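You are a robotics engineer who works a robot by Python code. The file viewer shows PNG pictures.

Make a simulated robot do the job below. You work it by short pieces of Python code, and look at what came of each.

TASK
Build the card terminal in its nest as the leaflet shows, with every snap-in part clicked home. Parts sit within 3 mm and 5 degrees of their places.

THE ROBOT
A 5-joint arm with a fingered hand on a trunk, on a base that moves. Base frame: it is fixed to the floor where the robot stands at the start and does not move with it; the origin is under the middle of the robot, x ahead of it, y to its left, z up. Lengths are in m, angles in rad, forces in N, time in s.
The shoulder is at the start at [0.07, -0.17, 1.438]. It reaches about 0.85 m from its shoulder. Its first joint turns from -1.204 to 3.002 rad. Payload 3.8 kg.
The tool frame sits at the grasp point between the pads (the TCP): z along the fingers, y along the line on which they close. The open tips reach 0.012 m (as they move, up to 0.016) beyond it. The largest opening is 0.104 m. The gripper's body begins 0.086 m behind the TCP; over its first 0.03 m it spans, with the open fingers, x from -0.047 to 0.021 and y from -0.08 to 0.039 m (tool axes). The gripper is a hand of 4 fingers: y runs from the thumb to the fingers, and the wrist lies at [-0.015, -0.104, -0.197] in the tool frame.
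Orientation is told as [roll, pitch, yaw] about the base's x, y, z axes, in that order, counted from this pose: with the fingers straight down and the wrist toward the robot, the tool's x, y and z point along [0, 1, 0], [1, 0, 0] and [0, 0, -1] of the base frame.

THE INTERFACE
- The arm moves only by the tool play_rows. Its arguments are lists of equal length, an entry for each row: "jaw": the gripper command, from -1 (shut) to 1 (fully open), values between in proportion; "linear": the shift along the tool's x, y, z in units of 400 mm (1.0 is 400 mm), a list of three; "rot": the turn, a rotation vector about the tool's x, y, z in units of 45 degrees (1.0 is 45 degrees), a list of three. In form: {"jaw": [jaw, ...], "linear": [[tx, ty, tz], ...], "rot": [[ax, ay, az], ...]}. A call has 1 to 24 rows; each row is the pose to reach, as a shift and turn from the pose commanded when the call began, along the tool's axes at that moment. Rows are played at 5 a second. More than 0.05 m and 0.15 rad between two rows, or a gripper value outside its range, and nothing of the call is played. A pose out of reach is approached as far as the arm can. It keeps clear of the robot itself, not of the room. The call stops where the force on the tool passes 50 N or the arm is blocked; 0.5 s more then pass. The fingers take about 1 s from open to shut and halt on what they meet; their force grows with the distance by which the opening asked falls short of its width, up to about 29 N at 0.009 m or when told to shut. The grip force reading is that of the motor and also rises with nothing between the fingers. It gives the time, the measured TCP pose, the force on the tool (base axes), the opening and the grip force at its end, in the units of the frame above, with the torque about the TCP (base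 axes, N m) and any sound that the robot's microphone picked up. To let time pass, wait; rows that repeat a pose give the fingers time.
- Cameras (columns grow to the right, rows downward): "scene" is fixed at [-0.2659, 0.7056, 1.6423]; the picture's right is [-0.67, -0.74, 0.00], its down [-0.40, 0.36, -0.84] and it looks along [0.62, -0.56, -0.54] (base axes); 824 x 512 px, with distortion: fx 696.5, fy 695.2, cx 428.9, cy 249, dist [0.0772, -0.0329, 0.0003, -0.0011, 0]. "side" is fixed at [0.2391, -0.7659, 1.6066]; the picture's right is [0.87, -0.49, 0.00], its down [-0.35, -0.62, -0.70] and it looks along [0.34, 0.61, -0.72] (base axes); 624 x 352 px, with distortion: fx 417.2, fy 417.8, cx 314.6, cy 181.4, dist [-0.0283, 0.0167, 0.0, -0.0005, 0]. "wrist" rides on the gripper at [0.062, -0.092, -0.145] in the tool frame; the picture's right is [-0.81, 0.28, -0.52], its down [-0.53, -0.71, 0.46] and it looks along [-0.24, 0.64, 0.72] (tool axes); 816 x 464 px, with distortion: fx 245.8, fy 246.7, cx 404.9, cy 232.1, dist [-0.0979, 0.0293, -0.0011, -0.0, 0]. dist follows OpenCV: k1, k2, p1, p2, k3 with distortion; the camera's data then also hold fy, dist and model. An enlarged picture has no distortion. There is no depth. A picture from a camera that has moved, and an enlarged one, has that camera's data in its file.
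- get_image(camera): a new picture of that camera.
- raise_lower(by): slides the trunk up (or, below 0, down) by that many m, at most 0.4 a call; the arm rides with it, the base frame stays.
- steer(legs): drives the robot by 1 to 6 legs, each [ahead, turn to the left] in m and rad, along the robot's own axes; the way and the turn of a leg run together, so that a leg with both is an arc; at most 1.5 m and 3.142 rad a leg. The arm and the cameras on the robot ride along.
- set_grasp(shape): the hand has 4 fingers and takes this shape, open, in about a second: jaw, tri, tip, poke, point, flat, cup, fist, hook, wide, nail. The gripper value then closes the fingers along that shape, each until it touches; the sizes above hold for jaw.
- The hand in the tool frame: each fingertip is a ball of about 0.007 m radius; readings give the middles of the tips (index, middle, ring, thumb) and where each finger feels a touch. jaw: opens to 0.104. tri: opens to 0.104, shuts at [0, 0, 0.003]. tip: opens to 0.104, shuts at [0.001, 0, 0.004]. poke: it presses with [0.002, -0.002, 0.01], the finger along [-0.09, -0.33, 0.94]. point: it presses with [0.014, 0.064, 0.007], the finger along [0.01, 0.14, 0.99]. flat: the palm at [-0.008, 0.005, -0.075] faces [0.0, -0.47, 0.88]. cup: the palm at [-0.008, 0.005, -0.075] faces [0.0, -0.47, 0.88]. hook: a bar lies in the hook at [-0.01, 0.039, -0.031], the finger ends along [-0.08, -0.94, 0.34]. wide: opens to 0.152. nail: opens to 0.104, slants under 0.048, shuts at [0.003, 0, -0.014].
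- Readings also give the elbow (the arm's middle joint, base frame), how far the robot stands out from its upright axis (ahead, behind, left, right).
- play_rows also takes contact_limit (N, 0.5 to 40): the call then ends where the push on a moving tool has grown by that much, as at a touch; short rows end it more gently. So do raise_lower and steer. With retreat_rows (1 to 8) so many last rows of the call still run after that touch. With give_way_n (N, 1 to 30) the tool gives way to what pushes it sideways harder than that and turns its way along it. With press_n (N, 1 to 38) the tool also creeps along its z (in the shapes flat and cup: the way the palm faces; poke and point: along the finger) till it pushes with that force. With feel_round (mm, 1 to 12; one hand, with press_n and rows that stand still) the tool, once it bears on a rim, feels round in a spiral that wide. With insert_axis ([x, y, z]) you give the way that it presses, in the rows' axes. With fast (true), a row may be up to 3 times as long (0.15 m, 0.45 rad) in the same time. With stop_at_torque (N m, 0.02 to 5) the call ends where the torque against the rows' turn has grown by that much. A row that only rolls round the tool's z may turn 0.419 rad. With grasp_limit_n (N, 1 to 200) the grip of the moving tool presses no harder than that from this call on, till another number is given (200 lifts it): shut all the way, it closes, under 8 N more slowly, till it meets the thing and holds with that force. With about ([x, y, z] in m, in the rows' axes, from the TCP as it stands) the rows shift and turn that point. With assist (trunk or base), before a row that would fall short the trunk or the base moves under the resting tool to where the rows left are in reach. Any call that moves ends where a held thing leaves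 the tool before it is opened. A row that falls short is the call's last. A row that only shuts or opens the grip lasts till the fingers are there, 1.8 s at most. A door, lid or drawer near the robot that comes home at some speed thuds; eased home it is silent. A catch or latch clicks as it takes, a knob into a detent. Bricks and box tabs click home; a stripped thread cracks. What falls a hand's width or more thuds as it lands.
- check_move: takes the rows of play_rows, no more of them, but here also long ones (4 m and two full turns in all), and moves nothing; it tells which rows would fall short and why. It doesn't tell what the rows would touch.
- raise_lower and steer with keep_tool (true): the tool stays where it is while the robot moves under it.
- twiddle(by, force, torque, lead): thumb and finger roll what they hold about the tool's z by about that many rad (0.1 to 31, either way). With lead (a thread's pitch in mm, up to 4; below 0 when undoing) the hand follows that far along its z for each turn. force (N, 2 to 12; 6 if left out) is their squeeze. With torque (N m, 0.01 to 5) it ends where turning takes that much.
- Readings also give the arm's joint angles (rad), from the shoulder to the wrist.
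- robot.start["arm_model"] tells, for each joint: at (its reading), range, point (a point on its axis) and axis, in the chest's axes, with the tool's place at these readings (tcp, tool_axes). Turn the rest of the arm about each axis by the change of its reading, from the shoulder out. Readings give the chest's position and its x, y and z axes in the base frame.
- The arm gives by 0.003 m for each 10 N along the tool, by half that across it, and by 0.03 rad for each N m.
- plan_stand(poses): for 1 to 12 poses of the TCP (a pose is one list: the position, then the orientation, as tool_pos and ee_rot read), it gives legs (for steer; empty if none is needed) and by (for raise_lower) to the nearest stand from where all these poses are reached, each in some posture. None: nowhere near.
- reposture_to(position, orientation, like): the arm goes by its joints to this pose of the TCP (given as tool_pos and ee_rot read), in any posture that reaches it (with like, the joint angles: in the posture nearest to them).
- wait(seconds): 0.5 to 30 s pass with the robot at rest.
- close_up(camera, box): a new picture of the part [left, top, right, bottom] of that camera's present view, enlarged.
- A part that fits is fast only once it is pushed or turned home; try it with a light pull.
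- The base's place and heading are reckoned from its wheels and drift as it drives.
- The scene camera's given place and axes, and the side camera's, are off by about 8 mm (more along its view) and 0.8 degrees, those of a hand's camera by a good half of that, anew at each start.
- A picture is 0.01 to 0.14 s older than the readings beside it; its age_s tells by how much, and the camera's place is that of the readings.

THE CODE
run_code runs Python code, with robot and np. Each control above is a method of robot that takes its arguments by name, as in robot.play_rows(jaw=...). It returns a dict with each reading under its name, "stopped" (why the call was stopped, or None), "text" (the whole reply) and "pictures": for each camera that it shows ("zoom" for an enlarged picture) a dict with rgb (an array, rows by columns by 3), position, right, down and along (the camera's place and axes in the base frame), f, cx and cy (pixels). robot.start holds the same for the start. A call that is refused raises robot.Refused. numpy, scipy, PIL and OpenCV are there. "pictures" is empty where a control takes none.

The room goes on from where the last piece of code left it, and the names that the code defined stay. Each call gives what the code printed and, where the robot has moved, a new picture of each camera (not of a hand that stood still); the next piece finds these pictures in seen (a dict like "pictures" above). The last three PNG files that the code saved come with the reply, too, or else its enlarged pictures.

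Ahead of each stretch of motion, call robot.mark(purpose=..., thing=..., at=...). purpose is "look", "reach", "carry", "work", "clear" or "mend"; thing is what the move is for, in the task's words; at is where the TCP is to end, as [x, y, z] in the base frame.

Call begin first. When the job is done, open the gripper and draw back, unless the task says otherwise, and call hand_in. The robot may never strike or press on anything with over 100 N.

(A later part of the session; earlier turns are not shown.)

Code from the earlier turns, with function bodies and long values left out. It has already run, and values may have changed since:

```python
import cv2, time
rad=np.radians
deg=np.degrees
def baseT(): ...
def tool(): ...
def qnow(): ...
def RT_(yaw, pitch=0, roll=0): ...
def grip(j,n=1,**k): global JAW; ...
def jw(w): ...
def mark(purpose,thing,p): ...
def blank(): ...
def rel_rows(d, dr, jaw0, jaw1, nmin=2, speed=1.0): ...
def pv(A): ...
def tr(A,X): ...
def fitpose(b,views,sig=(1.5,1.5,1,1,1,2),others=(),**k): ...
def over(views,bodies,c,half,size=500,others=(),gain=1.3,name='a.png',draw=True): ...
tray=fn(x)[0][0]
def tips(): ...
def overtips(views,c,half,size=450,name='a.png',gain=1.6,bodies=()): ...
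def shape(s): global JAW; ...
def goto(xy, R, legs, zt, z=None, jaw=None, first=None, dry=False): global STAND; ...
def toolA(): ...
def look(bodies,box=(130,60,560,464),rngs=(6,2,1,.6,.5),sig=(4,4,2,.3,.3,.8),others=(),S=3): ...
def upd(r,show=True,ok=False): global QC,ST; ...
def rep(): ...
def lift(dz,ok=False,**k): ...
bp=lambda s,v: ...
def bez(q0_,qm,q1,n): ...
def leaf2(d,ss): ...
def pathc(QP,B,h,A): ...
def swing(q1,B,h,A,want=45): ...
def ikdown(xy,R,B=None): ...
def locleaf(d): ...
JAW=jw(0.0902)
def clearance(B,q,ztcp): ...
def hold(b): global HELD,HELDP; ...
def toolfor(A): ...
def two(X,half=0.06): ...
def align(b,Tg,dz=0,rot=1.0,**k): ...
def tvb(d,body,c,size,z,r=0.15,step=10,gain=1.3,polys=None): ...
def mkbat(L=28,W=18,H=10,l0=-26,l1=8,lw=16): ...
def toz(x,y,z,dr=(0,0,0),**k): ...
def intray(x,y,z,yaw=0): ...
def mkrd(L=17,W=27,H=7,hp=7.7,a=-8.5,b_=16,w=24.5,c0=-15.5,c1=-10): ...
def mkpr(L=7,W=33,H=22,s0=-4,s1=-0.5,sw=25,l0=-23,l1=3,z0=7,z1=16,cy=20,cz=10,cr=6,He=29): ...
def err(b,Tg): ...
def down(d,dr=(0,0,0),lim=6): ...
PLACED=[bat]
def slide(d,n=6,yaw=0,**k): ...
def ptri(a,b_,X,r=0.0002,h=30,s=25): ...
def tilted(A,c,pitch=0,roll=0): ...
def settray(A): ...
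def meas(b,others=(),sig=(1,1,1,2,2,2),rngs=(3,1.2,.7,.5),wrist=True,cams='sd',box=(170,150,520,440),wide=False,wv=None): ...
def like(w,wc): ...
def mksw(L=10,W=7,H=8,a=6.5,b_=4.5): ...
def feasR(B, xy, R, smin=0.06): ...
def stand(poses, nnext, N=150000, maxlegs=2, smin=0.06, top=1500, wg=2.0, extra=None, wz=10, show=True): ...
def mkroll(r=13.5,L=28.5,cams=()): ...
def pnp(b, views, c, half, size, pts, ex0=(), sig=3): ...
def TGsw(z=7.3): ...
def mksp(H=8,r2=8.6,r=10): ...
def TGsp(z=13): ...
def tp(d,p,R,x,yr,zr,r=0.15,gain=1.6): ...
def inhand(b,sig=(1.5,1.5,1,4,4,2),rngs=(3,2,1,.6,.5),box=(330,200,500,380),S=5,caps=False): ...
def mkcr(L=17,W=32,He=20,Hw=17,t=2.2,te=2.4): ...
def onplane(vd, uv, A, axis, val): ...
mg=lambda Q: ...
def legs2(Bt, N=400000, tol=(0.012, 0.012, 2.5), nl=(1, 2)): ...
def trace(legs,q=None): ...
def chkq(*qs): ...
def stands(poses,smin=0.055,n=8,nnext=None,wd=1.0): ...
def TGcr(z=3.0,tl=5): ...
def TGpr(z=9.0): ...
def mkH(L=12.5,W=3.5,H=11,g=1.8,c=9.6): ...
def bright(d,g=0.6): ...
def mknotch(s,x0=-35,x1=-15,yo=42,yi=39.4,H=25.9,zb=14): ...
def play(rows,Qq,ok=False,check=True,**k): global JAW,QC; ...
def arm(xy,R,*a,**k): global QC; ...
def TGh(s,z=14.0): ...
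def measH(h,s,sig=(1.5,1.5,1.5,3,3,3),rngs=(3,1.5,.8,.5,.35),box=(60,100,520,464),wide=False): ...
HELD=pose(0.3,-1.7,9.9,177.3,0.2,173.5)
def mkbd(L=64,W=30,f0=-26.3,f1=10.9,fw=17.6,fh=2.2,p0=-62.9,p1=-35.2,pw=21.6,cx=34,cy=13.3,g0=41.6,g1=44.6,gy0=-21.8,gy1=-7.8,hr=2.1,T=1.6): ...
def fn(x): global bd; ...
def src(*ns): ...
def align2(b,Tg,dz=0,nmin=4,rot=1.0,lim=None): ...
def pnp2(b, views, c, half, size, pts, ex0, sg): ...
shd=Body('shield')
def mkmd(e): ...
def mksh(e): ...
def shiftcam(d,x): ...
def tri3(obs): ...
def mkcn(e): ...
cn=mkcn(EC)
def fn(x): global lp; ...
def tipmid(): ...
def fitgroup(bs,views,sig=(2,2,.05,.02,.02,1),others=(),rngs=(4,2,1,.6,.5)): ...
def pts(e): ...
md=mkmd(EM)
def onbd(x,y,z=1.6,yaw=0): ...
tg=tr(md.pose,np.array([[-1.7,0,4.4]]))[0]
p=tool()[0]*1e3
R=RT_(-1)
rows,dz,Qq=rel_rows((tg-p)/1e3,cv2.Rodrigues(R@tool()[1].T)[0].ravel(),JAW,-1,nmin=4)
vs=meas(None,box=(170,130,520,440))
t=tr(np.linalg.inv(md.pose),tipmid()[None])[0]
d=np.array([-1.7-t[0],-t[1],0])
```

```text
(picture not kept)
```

```python
blank()
p=tool()[0];mark('clear','radio module',p+[0,0,0.035])
lift(0.035)
PLACED.append(md)
vs=meas(bd,sig=(1,1,.3,.3,.3,.5),rngs=(2,1,.6,.5),box=(170,130,520,440))
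fitpose(md,vs,sig=(.7,.7,.5,1,1,1),rngs=(1.5,1,.6,.5),others=[tray]);print(err(md,onbd(34,-15)))
over(vs,[md,bd],(4,-5,28),35,size=560)
print(pv(cn.pose),pv(shd.pose))
for yw in(90,75):
  for y2 in(0,20,30):
    for hd in(36,40,44):
        B=np.array([[*baseT()[:2],rad(hd)]]);a=feasR(B,cn.pose[:2,3]/1e3,RT_(yw),0.03);b=feasR(B,(0.004,0.013),RT_(y2),0.03)
        print(yw,y2,hd,a[0],a[2].round(3),b[0],b[2].round(3),a[3].round(2),b[3].round(2))
```

```text
t=496.0 tcp [  3.5 -16.5  75.7] rpy [ 0.   -0.29 -1.07] F [-0.5, -0.2, -0.4] w 0.0003 gf 14.9  
tray [-0.33  0.44  9.99  0.07  0.07 -0.05]
fit [((626, 606), 'inl 581', '0.05')] sd [0.06 0.08 0.07 0.08 0.06 0.02]
cam moved [ 1.37 -0.78  0.41  0.1  -0.14  0.07]
tcp moved by [ 1.37 -0.78  0.41] turn [ 0.1  -0.14  0.07]
fit [((473, 447), 'inl 339', '0.08'), ((385, 372), 'inl 262', '0.13'), ((394, 387), 'inl 229', '0.21')] sd [0.03 0.03 0.04 0.1  0.06 0.05]
board [-30.89   0.81  24.96   0.14   0.04   0.28]
in shell [-30.58   0.39  14.94   0.07  -0.04   0.33]
fit [((182, 165), 'inl 131', '0.11'), ((168, 158), 'inl 122', '0.14'), ((168, 164), 'inl 92', '0.20')] sd [0.07 0.06 0.07 0.41 0.43 0.33]
module [  3.22 -14.24  26.82  -0.02  -0.11  -0.43]
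[ 0.08 -0.13  0.35 -0.71 -0.14 -0.16]
[ 75.4  314.24  11.49   0.04  -0.03  -0.  ] [ -2.98 314.77  10.21  91.7   -0.75  21.26]
90 0 36 [False] [0.02] [ True] [0.043] [-0.15] [-0.47]
90 0 40 [False] [0.059] [ True] [0.032] [0.04] [-0.5]
90 0 44 [ True] [0.098] [False] [0.015] [-0.27] [-0.56]
90 20 36 [False] [0.02] [ True] [0.069] [-0.15] [-0.49]
90 20 40 [False] [0.059] [ True] [0.062] [0.04] [-0.52]
90 20 44 [ True] [0.098] [ True] [0.055] [-0.27] [-0.56]
90 30 36 [False] [0.02] [ True] [0.087] [-0.15] [-0.49]
90 30 40 [False] [0.059] [ True] [0.082] [0.04] [-0.52]
90 30 44 [ True] [0.098] [ True] [0.077] [-0.27] [-0.55]
75 0 36 [ True] [0.033] [ True] [0.043] [-0.11] [-0.47]
75 0 40 [ True] [0.095] [ True] [0.032] [-0.24] [-0.5]
75 0 44 [ True] [0.11] [False] [0.015] [-0.3] [-0.56]
75 20 36 [ True] [0.033] [ True] [0.069] [-0.11] [-0.49]
75 20 40 [ True] [0.095] [ True] [0.062] [-0.24] [-0.52]
75 20 44 [ True] [0.11] [ True] [0.055] [-0.3] [-0.56]
75 30 36 [ True] [0.033] [ True] [0.087] [-0.11] [-0.49]
75 30 40 [ True] [0.095] [ True] [0.082] [-0.24] [-0.52]
75 30 44 [ True] [0.11] [ True] [0.077] [-0.3] [-0.55]
at 496 s; pictures: scene, wrist, side, z.png, a.png
```

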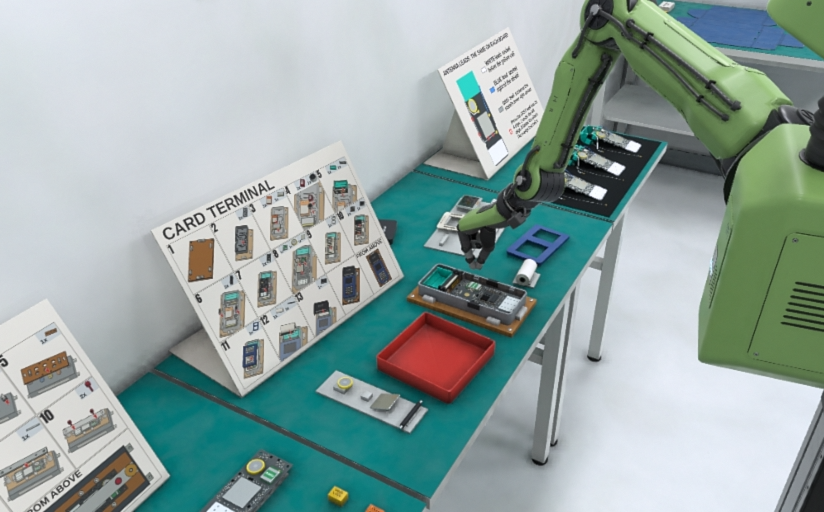

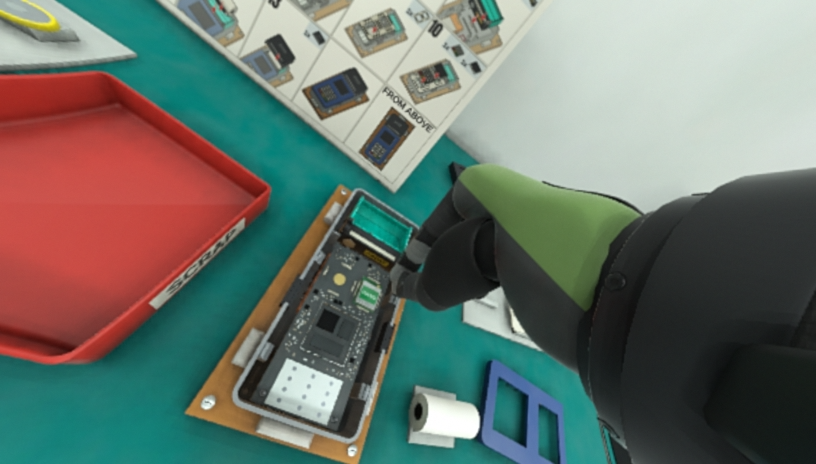

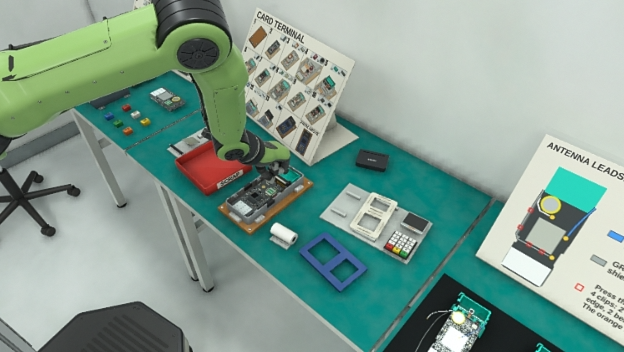

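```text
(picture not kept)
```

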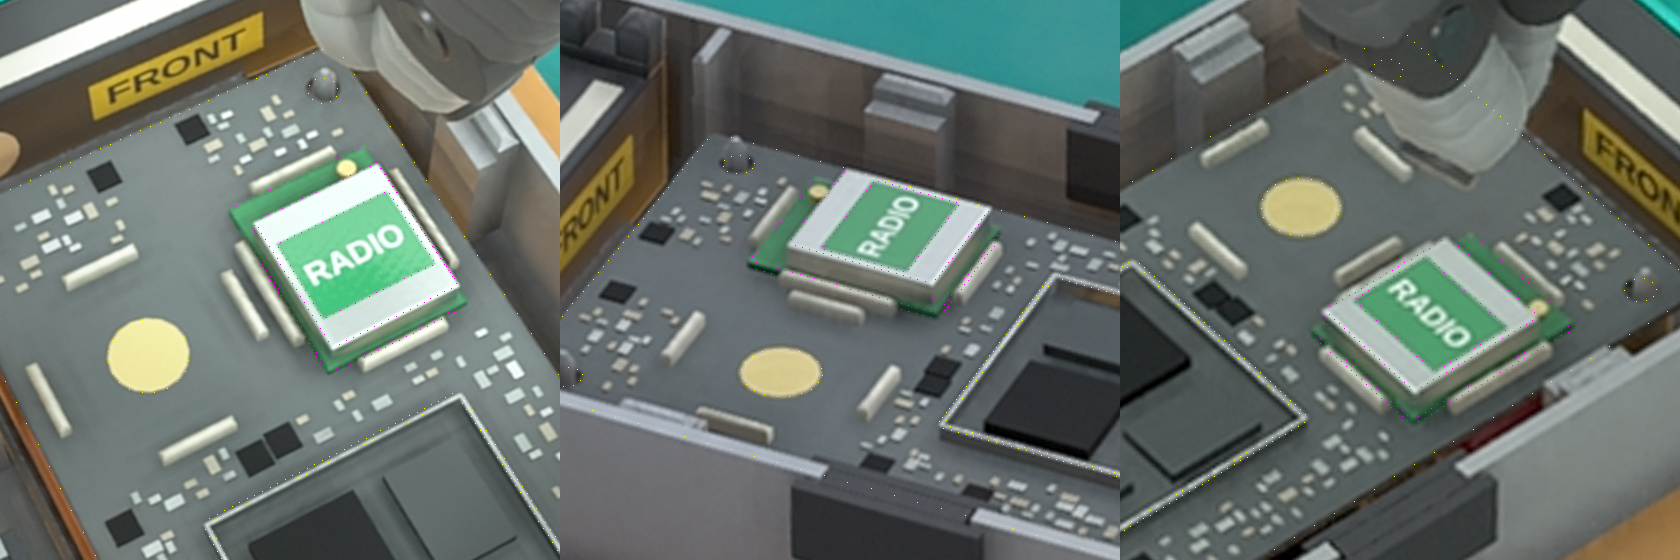

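```python
blank()
shape('nail')
c=cn.pose[:3,3]/1e3
mark('reach','coin cell',np.array([c[0],c[1],0.006]))
legs=[[0,rad(44)-baseT()[2]]]
goto(c[:2]+[0.001,0],RT_(86),legs,0.06,z=0.035,jaw=jw(0.034),first='arm')
w=look([lp,shd,cn],box=(200,170,480,380),S=5,sig=(6,6,2,.3,.3,1),rngs=(12,4,1.5,.6,.5))
print(tips().round(1),ST['fingertips'])
vs=two(np.array([0.075,0.315,0.03]),0.06)
overtips([w]+vs,(75,315,28),55,size=560,bodies=[cn,lp,shd])
```

```text
t=496.9 tcp [  4.8 -17.1  76.5] rpy [ 0.   -0.29 -1.  ] F [0.3, 1.0, 0.1] w 0.092 gf 0.0  
[[0.0006, 0.056, 0.0024], [-0.008, -0.0041, -0.0489], [-0.0255, -0.0065, -0.0567], [-0.0005, -0.0572, 0.0023]]
clear arm-first 0.101 drive-first 0.078 pre 0.000 z end 0.175 rows 10 q [-0.75  2.17  1.64  0.45  1.6 ] via [ 0.02 -0.04]
base [-0.5417  0.2408] 44.5 None
t=505.3 tcp [ 76.1 321.6  36.1] rpy [ 0.29  0.4  86.55] F [-0.6, -0.2, 1.0] w 0.0343 gf 0.0  
fit [((492, 422), 'inl 348', '0.11')] sd [0.09 0.14 0.22 0.22 0.11 0.07]
cam moved [-1.65 -4.86 -0.56  0.01  0.25 -0.56]
tcp moved by [-1.65 -4.86 -0.56] turn [ 0.01  0.25 -0.56]
[[ 74.  341.2  50.1]
 [ 83.3 312.3  82.6]
 [ 99.7 308.3  90.3]
 [ 70.4 292.4  51.3]] [[0.0022, 0.0243, -0.0147], [-0.0089, -0.0041, -0.0471], [-0.0255, -0.007, -0.0549], [0.0024, -0.0247, -0.0156]]
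at 505 s; pictures: scene, wrist, side, z.png, a.png
```

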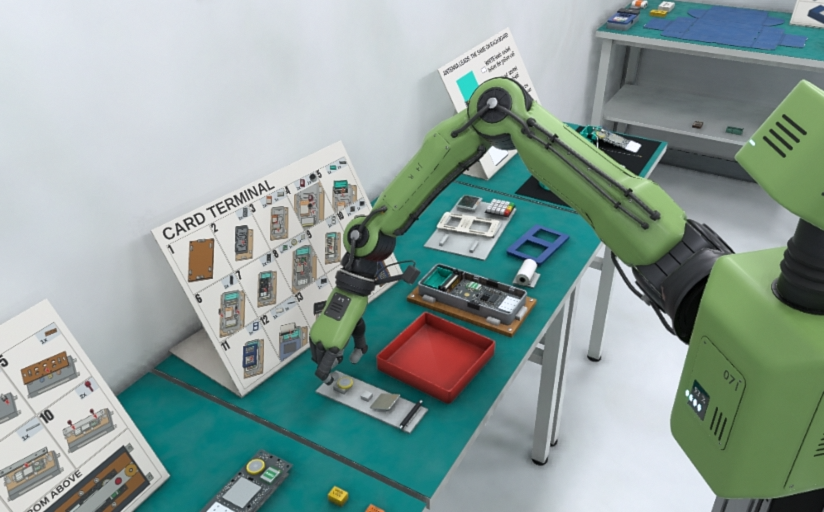

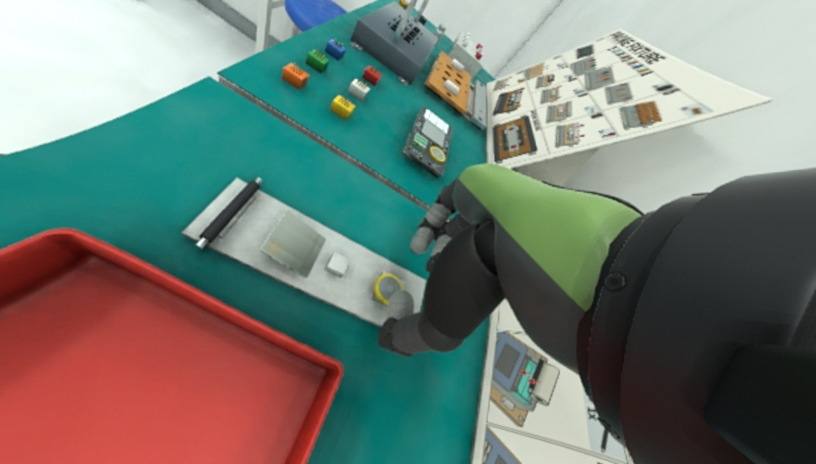

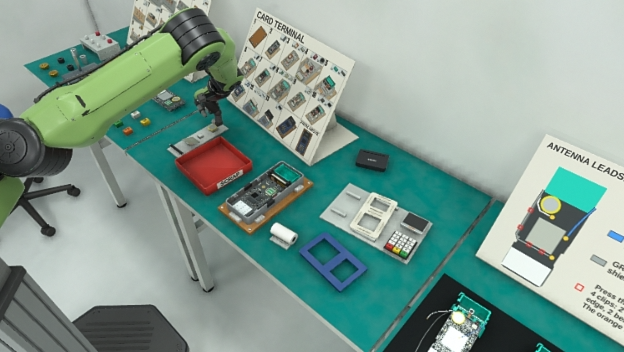

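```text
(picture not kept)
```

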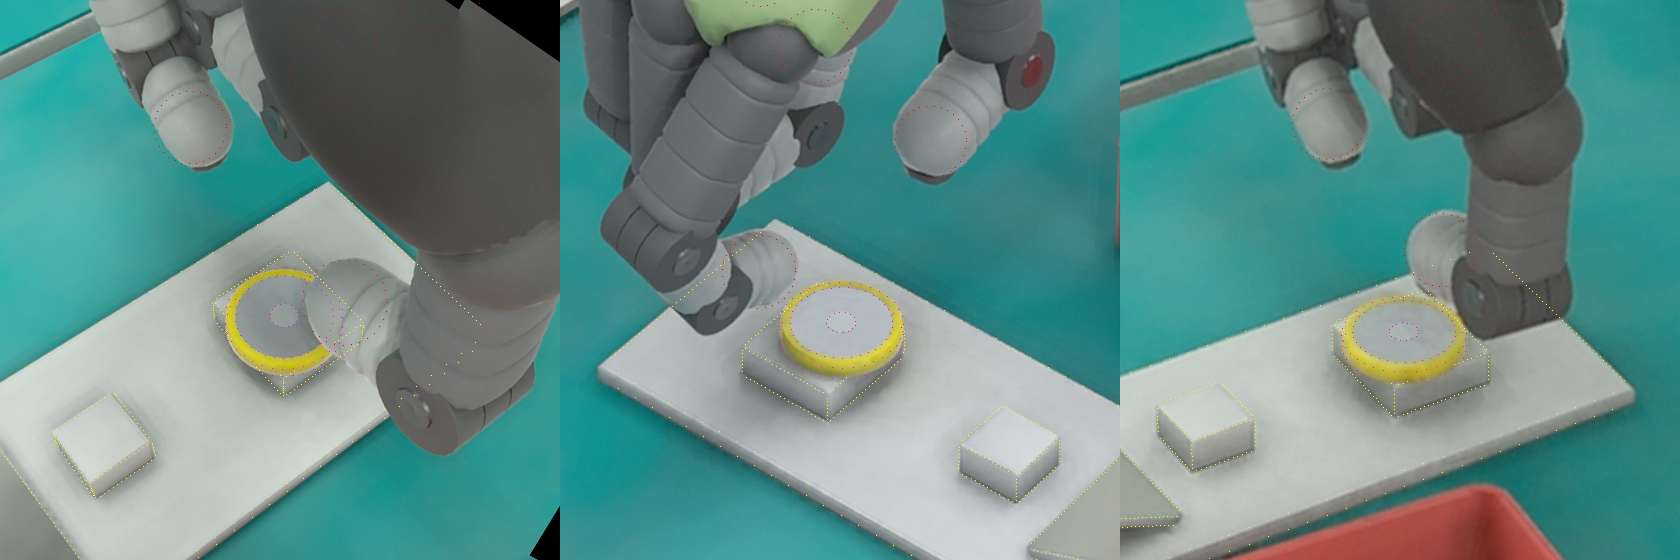

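```python
blank()
d=np.r_[cn.pose[:2,3]+[-0.5,0.3],22.0]-tipmid();print(d)
r=down(d,lim=3)
w=look([lp,shd,cn],box=(200,170,480,380),S=5,sig=(1.5,1.5,1.5,.3,.3,.4),rngs=(4,1.5,.6,.5))
print(tr(np.linalg.inv(cn.pose),tips()[[0,3]]).round(1),ST.get('touch'))
vs=two(np.array([0.075,0.315,0.02]),0.06)
overtips([w]+vs,(75,315,16),35,size=560,bodies=[cn,lp,shd])
```

```text
[  2.6705  -2.2676 -28.6744]
t=508.2 tcp [ 78.7 313.2   7.7] rpy [ 0.4   0.4  85.88] F [0.2, 0.1, -0.4] w 0.0343 gf 0.1  
fit [((457, 418), 'inl 357', '0.10')] sd [0.05 0.11 0.17 0.19 0.14 0.08]
cam moved [ 0.46 -1.03 -0.95 -0.21  0.1   0.01]
tcp moved by [ 0.46 -1.03 -0.95] turn [-0.21  0.1   0.01]
[[  3.4  22.4   9.8]
 [ -0.3 -26.5  11.1]] None
at 508 s; pictures: scene, wrist, side, z.png, a.png
```

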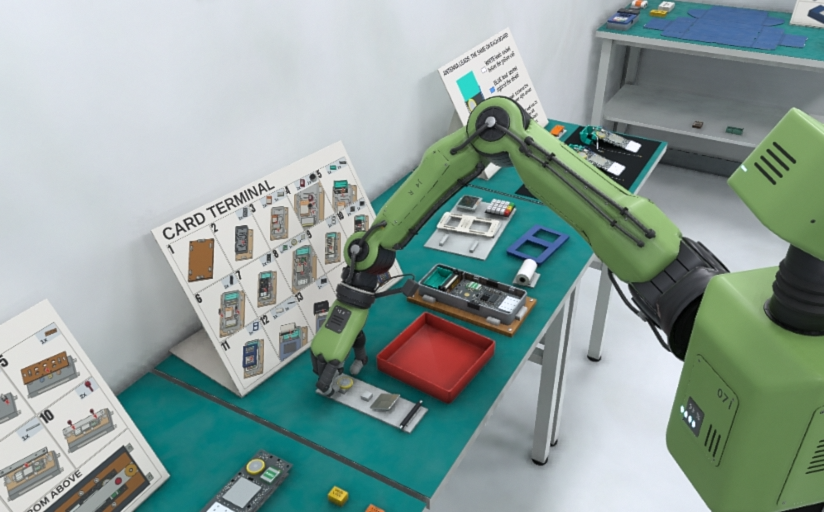

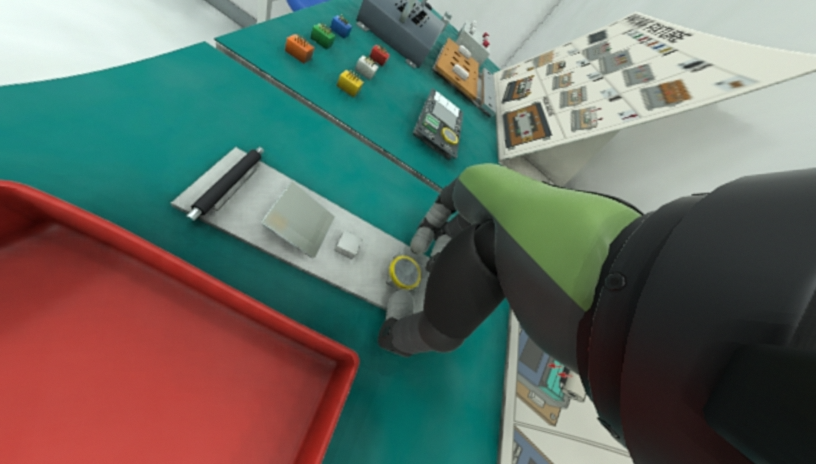

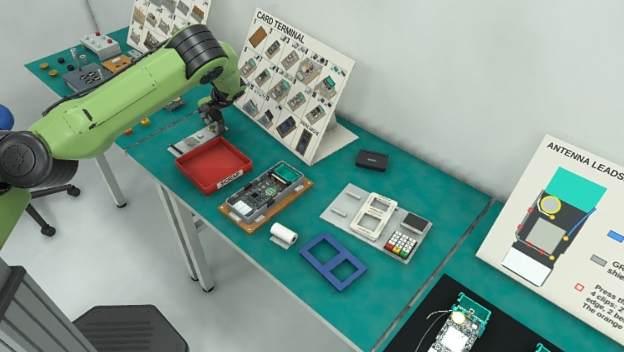

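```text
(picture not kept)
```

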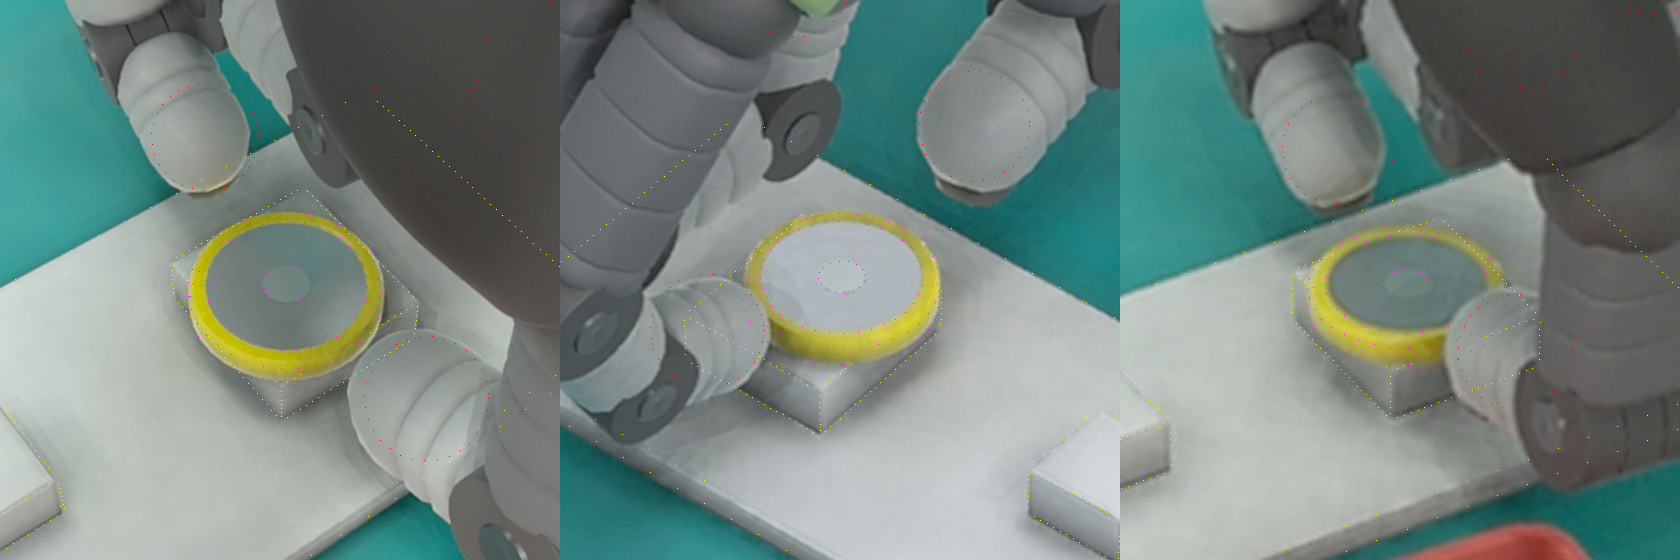

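```python
blank()
r=grip(-1,2,grasp_limit_n=5)
print(ST.get('touch'))
w=look([lp,shd],box=(200,170,480,380),S=5,sig=(1.5,1.5,1.5,.3,.3,.4),rngs=(4,1.5,.6,.5),others=[cn])
vs=two(np.array([0.075,0.315,0.02]),0.06)
fitpose(cn,[w]+vs,sig=(2,2,.5,3,3,.01),rngs=(3,1.5,.6,.5));hold(cn);print(pv(HELD))
mark('carry','coin cell',np.array([0.004,0.013,0.024]))
if 0.015<ST['gripper_width']<0.028:
    lift(0.015)
    w=look([lp,shd],box=(200,170,480,380),S=5,sig=(1.5,1.5,1.5,.3,.3,.4),rngs=(4,1.5,.6,.5),others=[cn])
    vs=two(np.array([0.075,0.315,0.03]),0.06);cn.pose=toolA()@HELD
    fitpose(cn,[w]+vs,sig=(1,1,1,4,4,.01),rngs=(3,1.5,.6,.5));hold(cn);print(pv(HELD),ST.get('touch'))
overtips([w]+vs,(75,315,26),35,size=560,bodies=[cn,lp,shd])
```

```text
t=509.9 tcp [ 78.8 312.1   7.3] rpy [ 0.29  0.46 85.89] F [-0.3, -0.4, 0.9] w 0.0171 gf 5.0  {'mean force': [-0.14, -0.09, 0.68]}
[[0.0027, 0.0115, -0.0073], None, None, [0.0029, -0.0138, -0.0072]]
fit [((350, 333), 'inl 259', '0.11')] sd [0.06 0.14 0.24 0.2  0.14 0.09]
cam moved [-0.07  0.22 -0.3  -0.18  0.12  0.05]
tcp moved by [-0.07  0.22 -0.3 ] turn [-0.18  0.12  0.05]
fit [((69, 62), 'inl 58', '0.09'), ((74, 62), 'inl 45', '0.18'), ((50, 47), 'inl 19', '0.29')] sd [0.1  0.1  0.12 0.83 0.72 0.02]
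coin [ 74.11 311.68  11.69   0.04   0.73   0.02]
[   4.61   -1.04   -4.69  175.9    -0.42 -179.54]
t=510.9 tcp [ 78.1 312.5  20.3] rpy [ 0.52  0.23 86.06] F [0.0, -1.0, -0.3] w 0.0174 gf 5.4  
fit [((370, 328), 'inl 288', '0.09')] sd [0.07 0.15 0.27 0.2  0.12 0.08]
cam moved [-1.08 -0.72  0.4  -0.08  0.3   0.12]
tcp moved by [-1.08 -0.72  0.4 ] turn [-0.08  0.3   0.12]
fit [((68, 62), 'inl 49', '0.10'), ((71, 48), 'inl 26', '0.24'), ((44, 38), 'inl 17', '0.32')] sd [0.11 0.11 0.13 0.89 0.7  0.02]
coin [ 74.13 311.69  24.87   0.36   3.28   2.37]
[   2.89   -0.3    -4.18  175.82   -2.75 -177.44] [[0.003, 0.0109, -0.0073], None, None, [0.0028, -0.0131, -0.0066]]
at 511 s; pictures: scene, wrist, side, z.png, a.png
```

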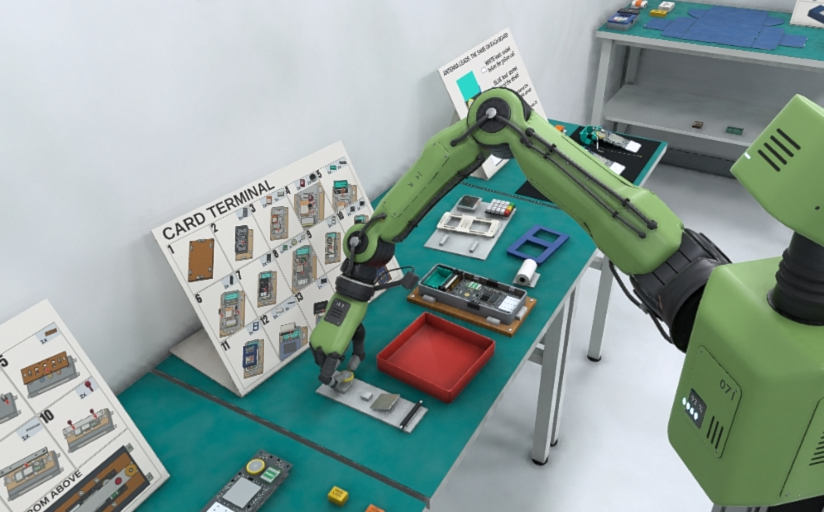

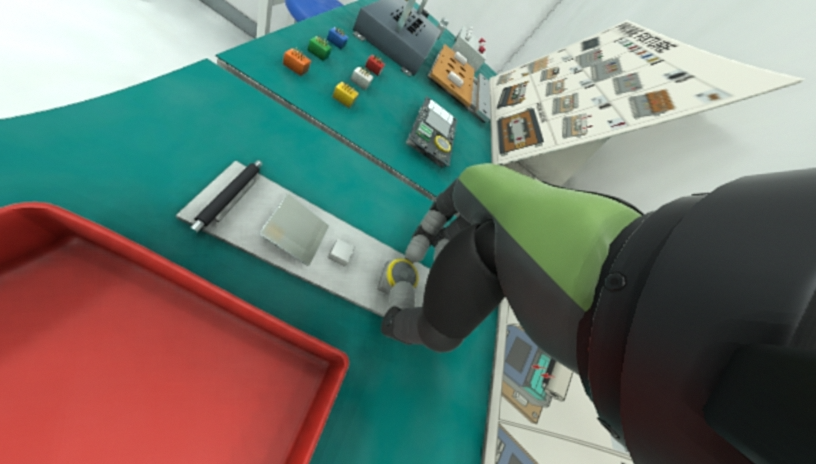

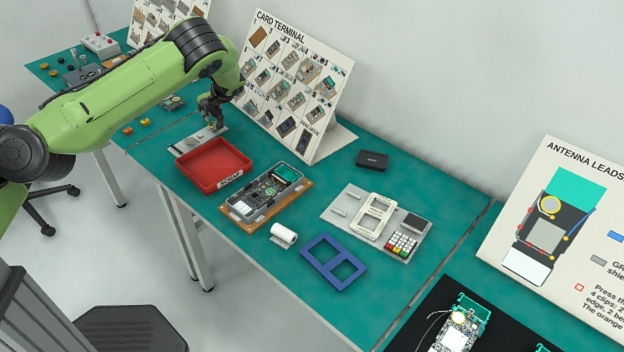

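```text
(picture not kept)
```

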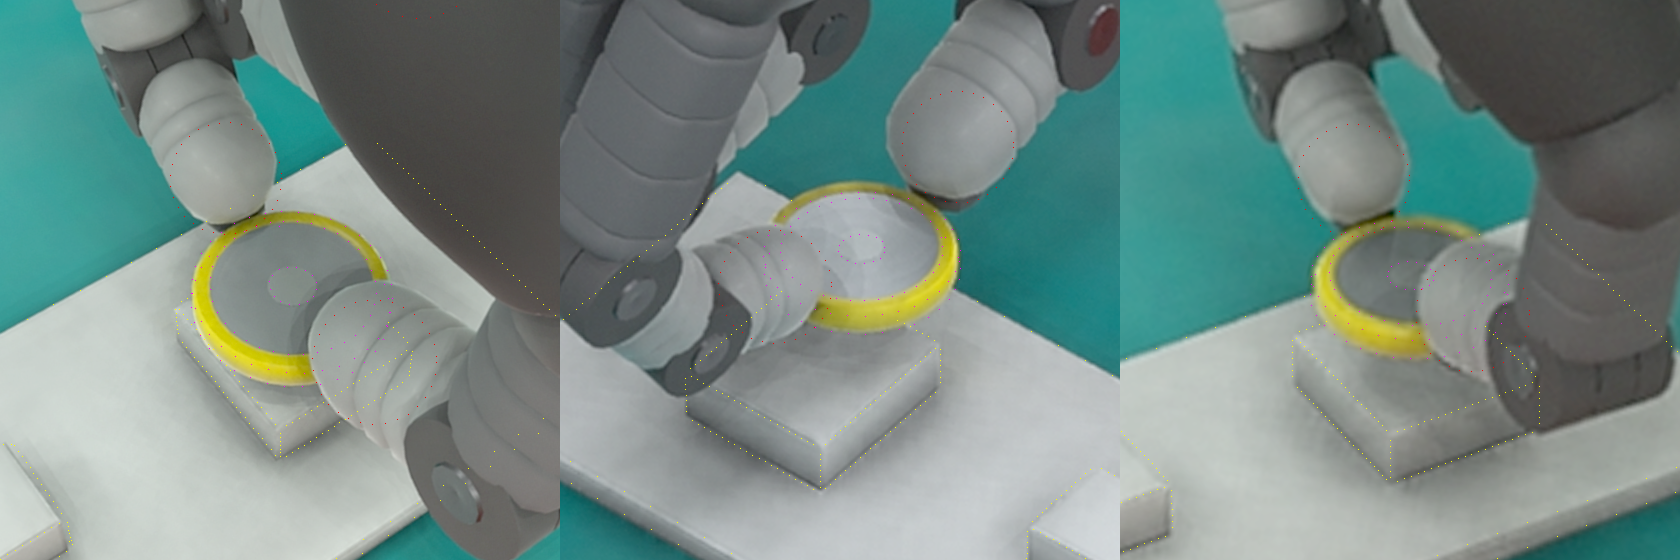

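```python
blank()
R=RT_(4);tg=onbd(34,13)[:3,3];p=(tg-R@HELD[:3,3])/1e3
legs=[[0,rad(12)-baseT()[2]]]
goto(p[:2],R,legs,0.055,z=0.045,first='drive')
vs=meas(cn,sig=(1.5,1.5,1.5,4,4,.01),rngs=(4,2,1,.6,.5),wide=True,box=(170,130,520,440))
def cerr():
    n=cn.pose[:3,2];return np.r_[cn.pose[:3,3]-onbd(34,13)[:3,3],deg(-n[1]),deg(n[0])].round(2)
print(cerr());hold(cn);print(pv(HELD))
overtips(vs,(4,13,42),45,size=560,bodies=[cn,bd])
```

```text
clear arm-first 0.078 drive-first 0.091 pre 0.120 z end 0.055 rows 9 q [-1.03  2.42  1.99 -0.55  2.53] via [0.04 0.34]
base [-0.5479  0.2407] 11.3 None
t=518.2 tcp [ 4.7 12.5 45.3] rpy [-0.06  0.11  4.31] F [-0.5, -1.2, 0.1] w 0.0173 gf 4.6  
tray [-0.34  0.44  9.99  0.07  0.07 -0.05]
fit [((445, 435), 'inl 390', '0.03')] sd [0.06 0.04 0.08 0.07 0.07 0.03]
cam moved [ 3.66  5.22  1.81  0.13 -0.2   0.26]
tcp moved by [3.66 5.22 1.81] turn [ 0.13 -0.2   0.26]
fit [((77, 68), 'inl 65', '0.07'), ((85, 76), 'inl 62', '0.08'), ((61, 56), 'inl 47', '0.09')] sd [0.11 0.08 0.09 0.54 0.84 0.02]
coin [  5.46  17.76  50.15 -81.28  -0.2    1.52]
in shell [  5.76  17.27  40.18 -81.35  -0.16   1.6 ]
[ 2.39  3.87 23.54  0.03 -1.54]
[   0.28   -2.92   -3.07  175.84    0.15 -178.36]
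at 518 s; pictures: scene, wrist, side, z.png, a.png
```

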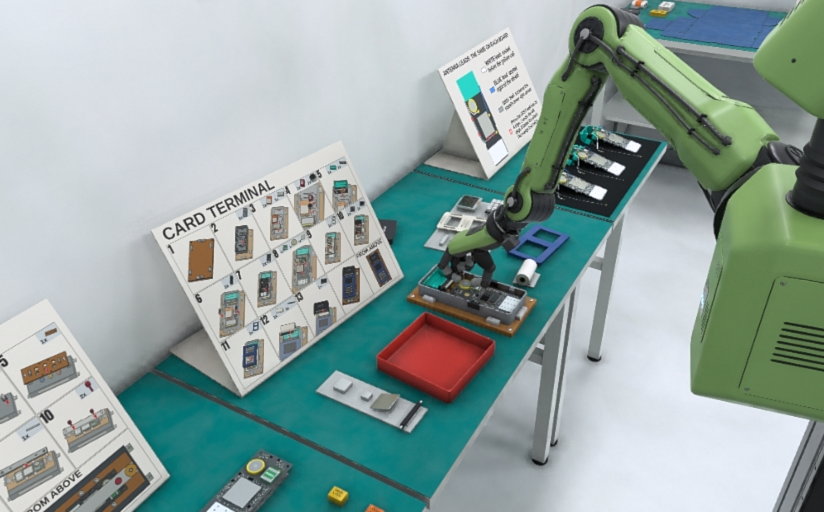

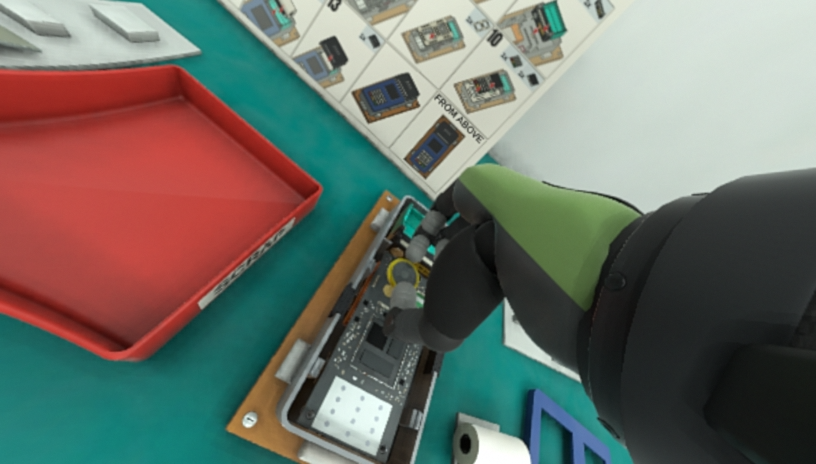

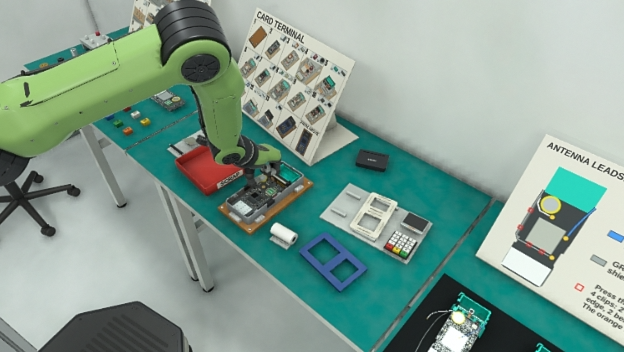

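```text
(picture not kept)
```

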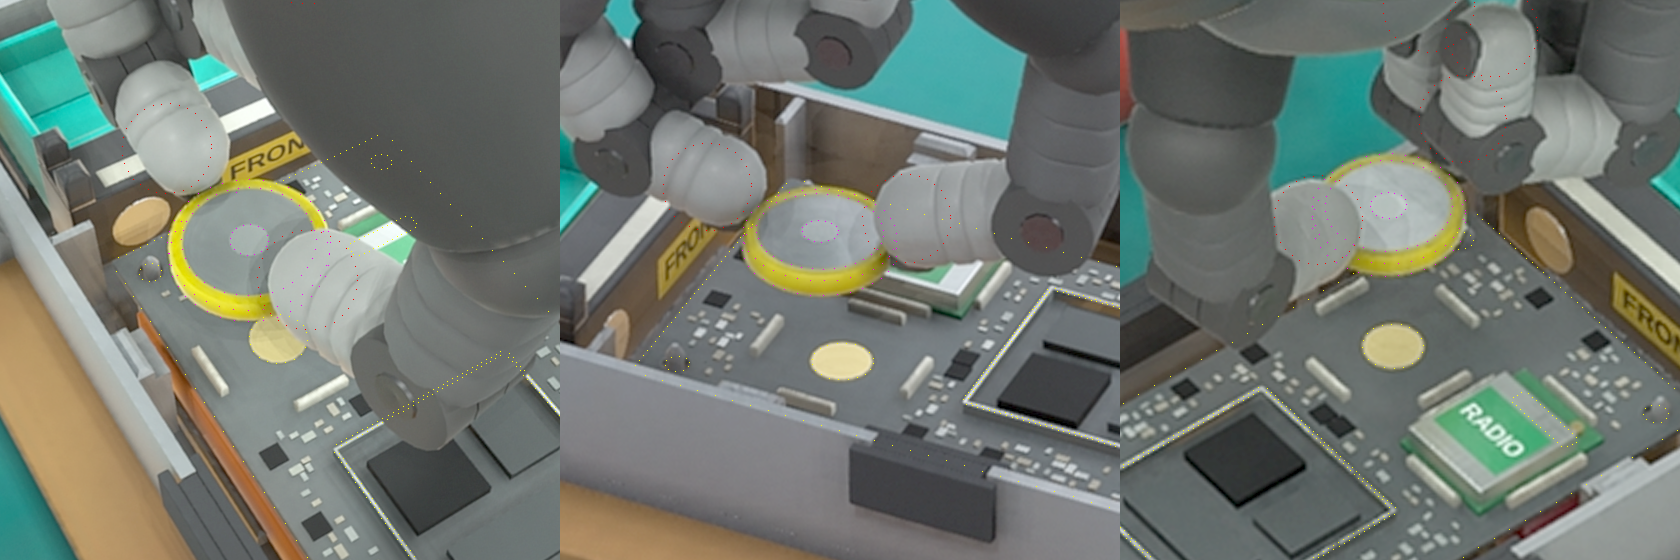

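```python
blank()
e=cerr();r=down([-e[0],-e[1],-(e[2]-4.0)],lim=3)
cn.pose=toolA()@HELD
vs=meas(cn,sig=(1,1,1.5,3,3,.01),rngs=(3,1.5,.6,.5),box=(170,130,520,440))
print(cerr(),ST.get('touch'));hold(cn)
overtips(vs,(4,13,30),35,size=560,bodies=[cn,bd])
```

```text
t=520.8 tcp [ 5.2 14.3 26.8] rpy [-0.11  0.11  4.51] F [0.4, 0.3, 0.0] w 0.0174 gf 5.7  
tray [-0.34  0.44  9.99  0.07  0.07 -0.05]
fit [((451, 439), 'inl 381', '0.03')] sd [0.05 0.03 0.08 0.07 0.06 0.03]
cam moved [-0.81 -0.42 -0.94  0.09 -0.14 -0.03]
tcp moved by [-0.81 -0.42 -0.94] turn [ 0.09 -0.14 -0.03]
fit [((58, 55), 'inl 50', '0.08'), ((79, 73), 'inl 59', '0.07'), ((78, 65), 'inl 57', '0.14')] sd [0.1  0.09 0.1  0.61 0.73 0.02]
coin [  2.84  14.67  30.38 -81.33   0.06  -3.04]
in shell [  3.17  14.21  20.41 -81.39   0.1   -2.96]
[-0.22  0.79  3.78 -0.4   3.01] [[0.0025, 0.0114, -0.007], None, None, [0.0035, -0.0121, -0.0076]]
at 521 s; pictures: scene, wrist, side, z.png, a.png
```

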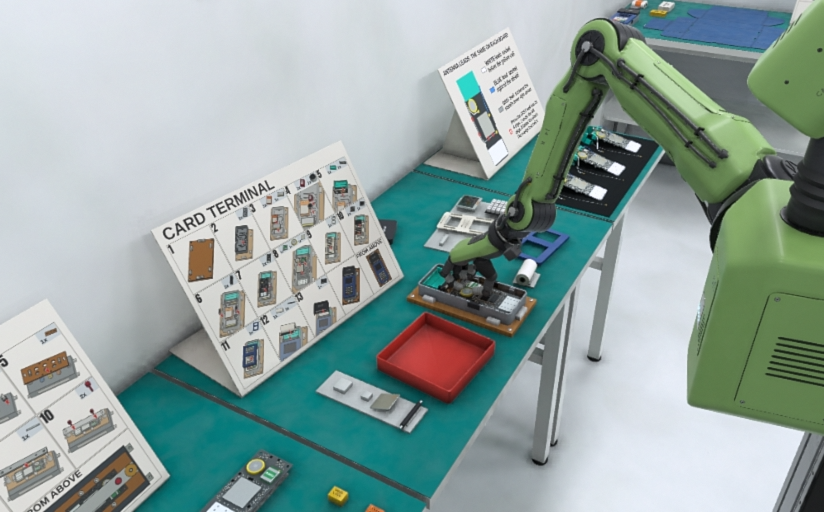

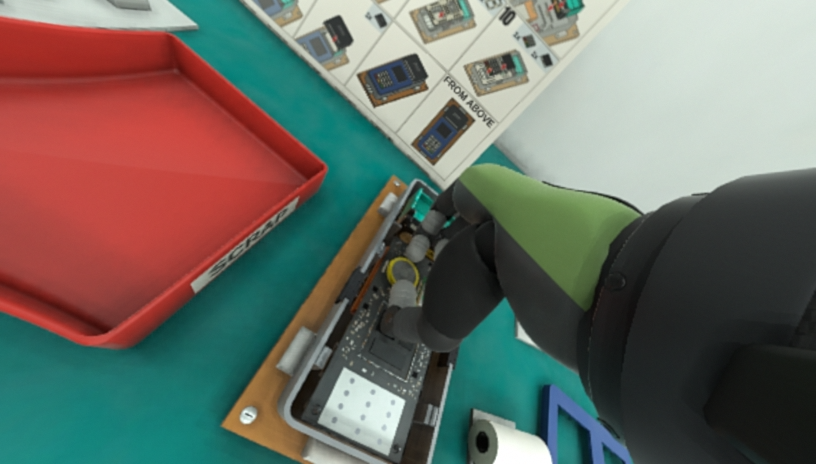

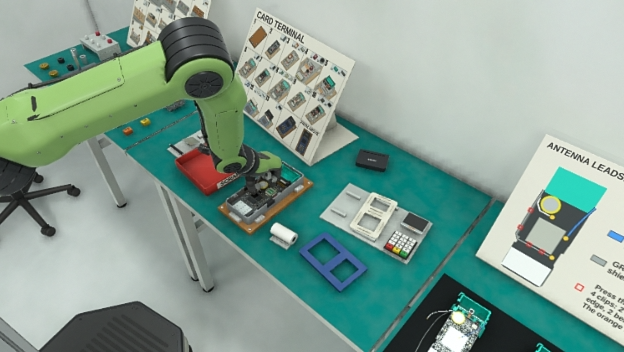

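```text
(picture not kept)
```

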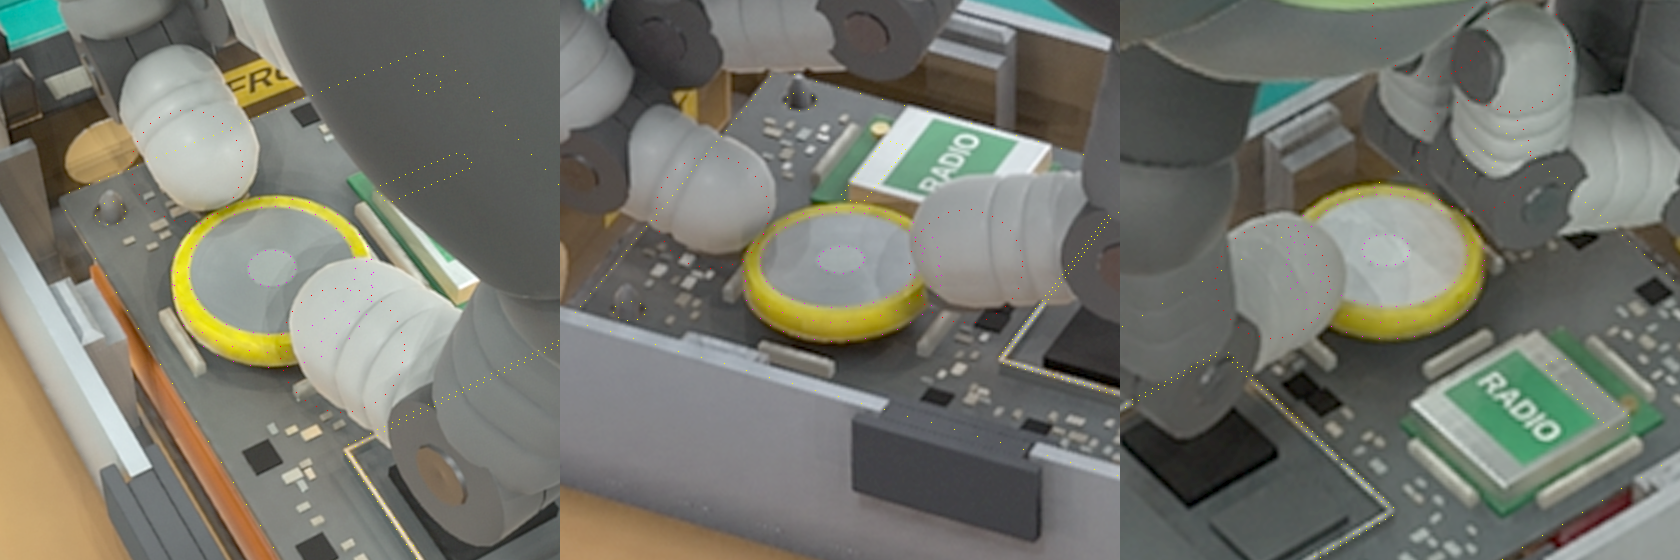

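```python
blank()
r=down([0.2,-0.8,-4.5],lim=2.5)
cn.pose=toolA()@HELD
vs=meas(cn,sig=(1,1,1.5,3,3,.01),rngs=(3,1.5,.6,.5),box=(170,130,520,440))
print(cerr(),ST.get('touch'))
overtips(vs,(4,13,30),35,size=560,bodies=[cn,bd])
```

```text
t=522.0 tcp [ 3.9 12.7 22. ] rpy [-0.11  0.11  4.47] F [-0.4, 0.0, 1.4] w 0.0173 gf 5.0  
tray [-0.36  0.44  9.98  0.07  0.07 -0.06]
fit [((446, 434), 'inl 378', '0.03')] sd [0.05 0.03 0.07 0.07 0.06 0.03]
cam moved [-0.15 -0.23 -0.94  0.08 -0.11  0.  ]
tcp moved by [-0.15 -0.23 -0.94] turn [ 0.08 -0.11  0.  ]
fit [((61, 56), 'inl 50', '0.07'), ((72, 65), 'inl 47', '0.09'), ((75, 67), 'inl 46', '0.14')] sd [0.11 0.09 0.1  0.64 0.84 0.02]
coin [  2.82  13.29  26.44 -81.33  -0.24  -1.9 ]
in shell [  3.17  12.83  16.48 -81.4   -0.19  -1.82]
[-0.23 -0.59 -0.16 -0.52  1.84] [[0.0029, 0.012, -0.0063], None, None, [0.0029, -0.0125, -0.007]]
at 522 s; pictures: scene, wrist, side, z.png, a.png
```

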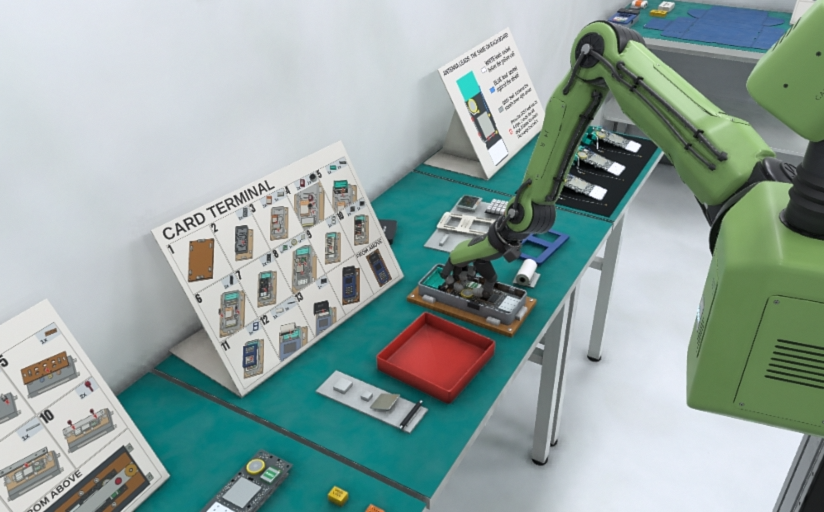

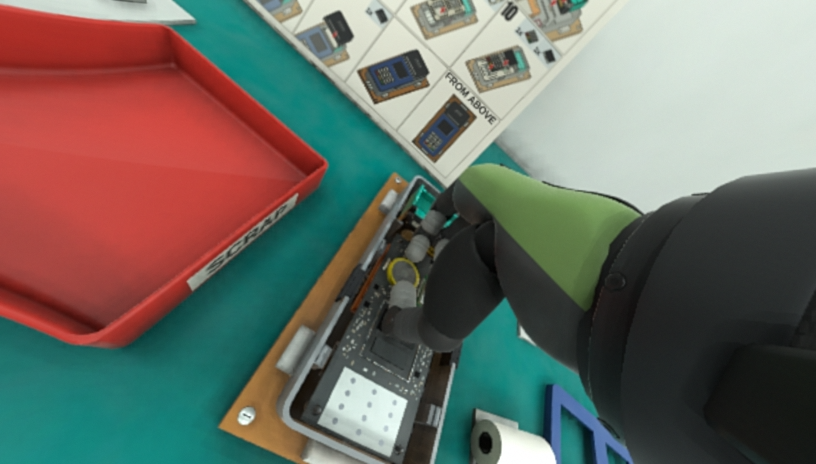

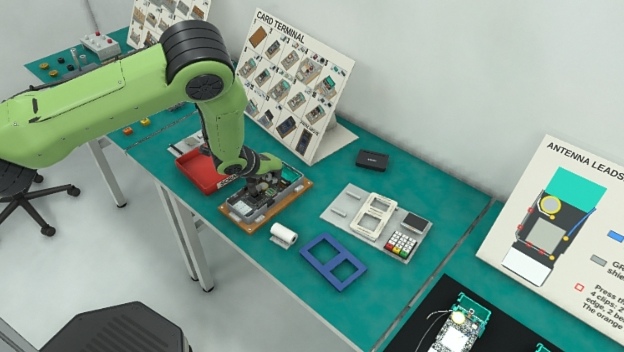

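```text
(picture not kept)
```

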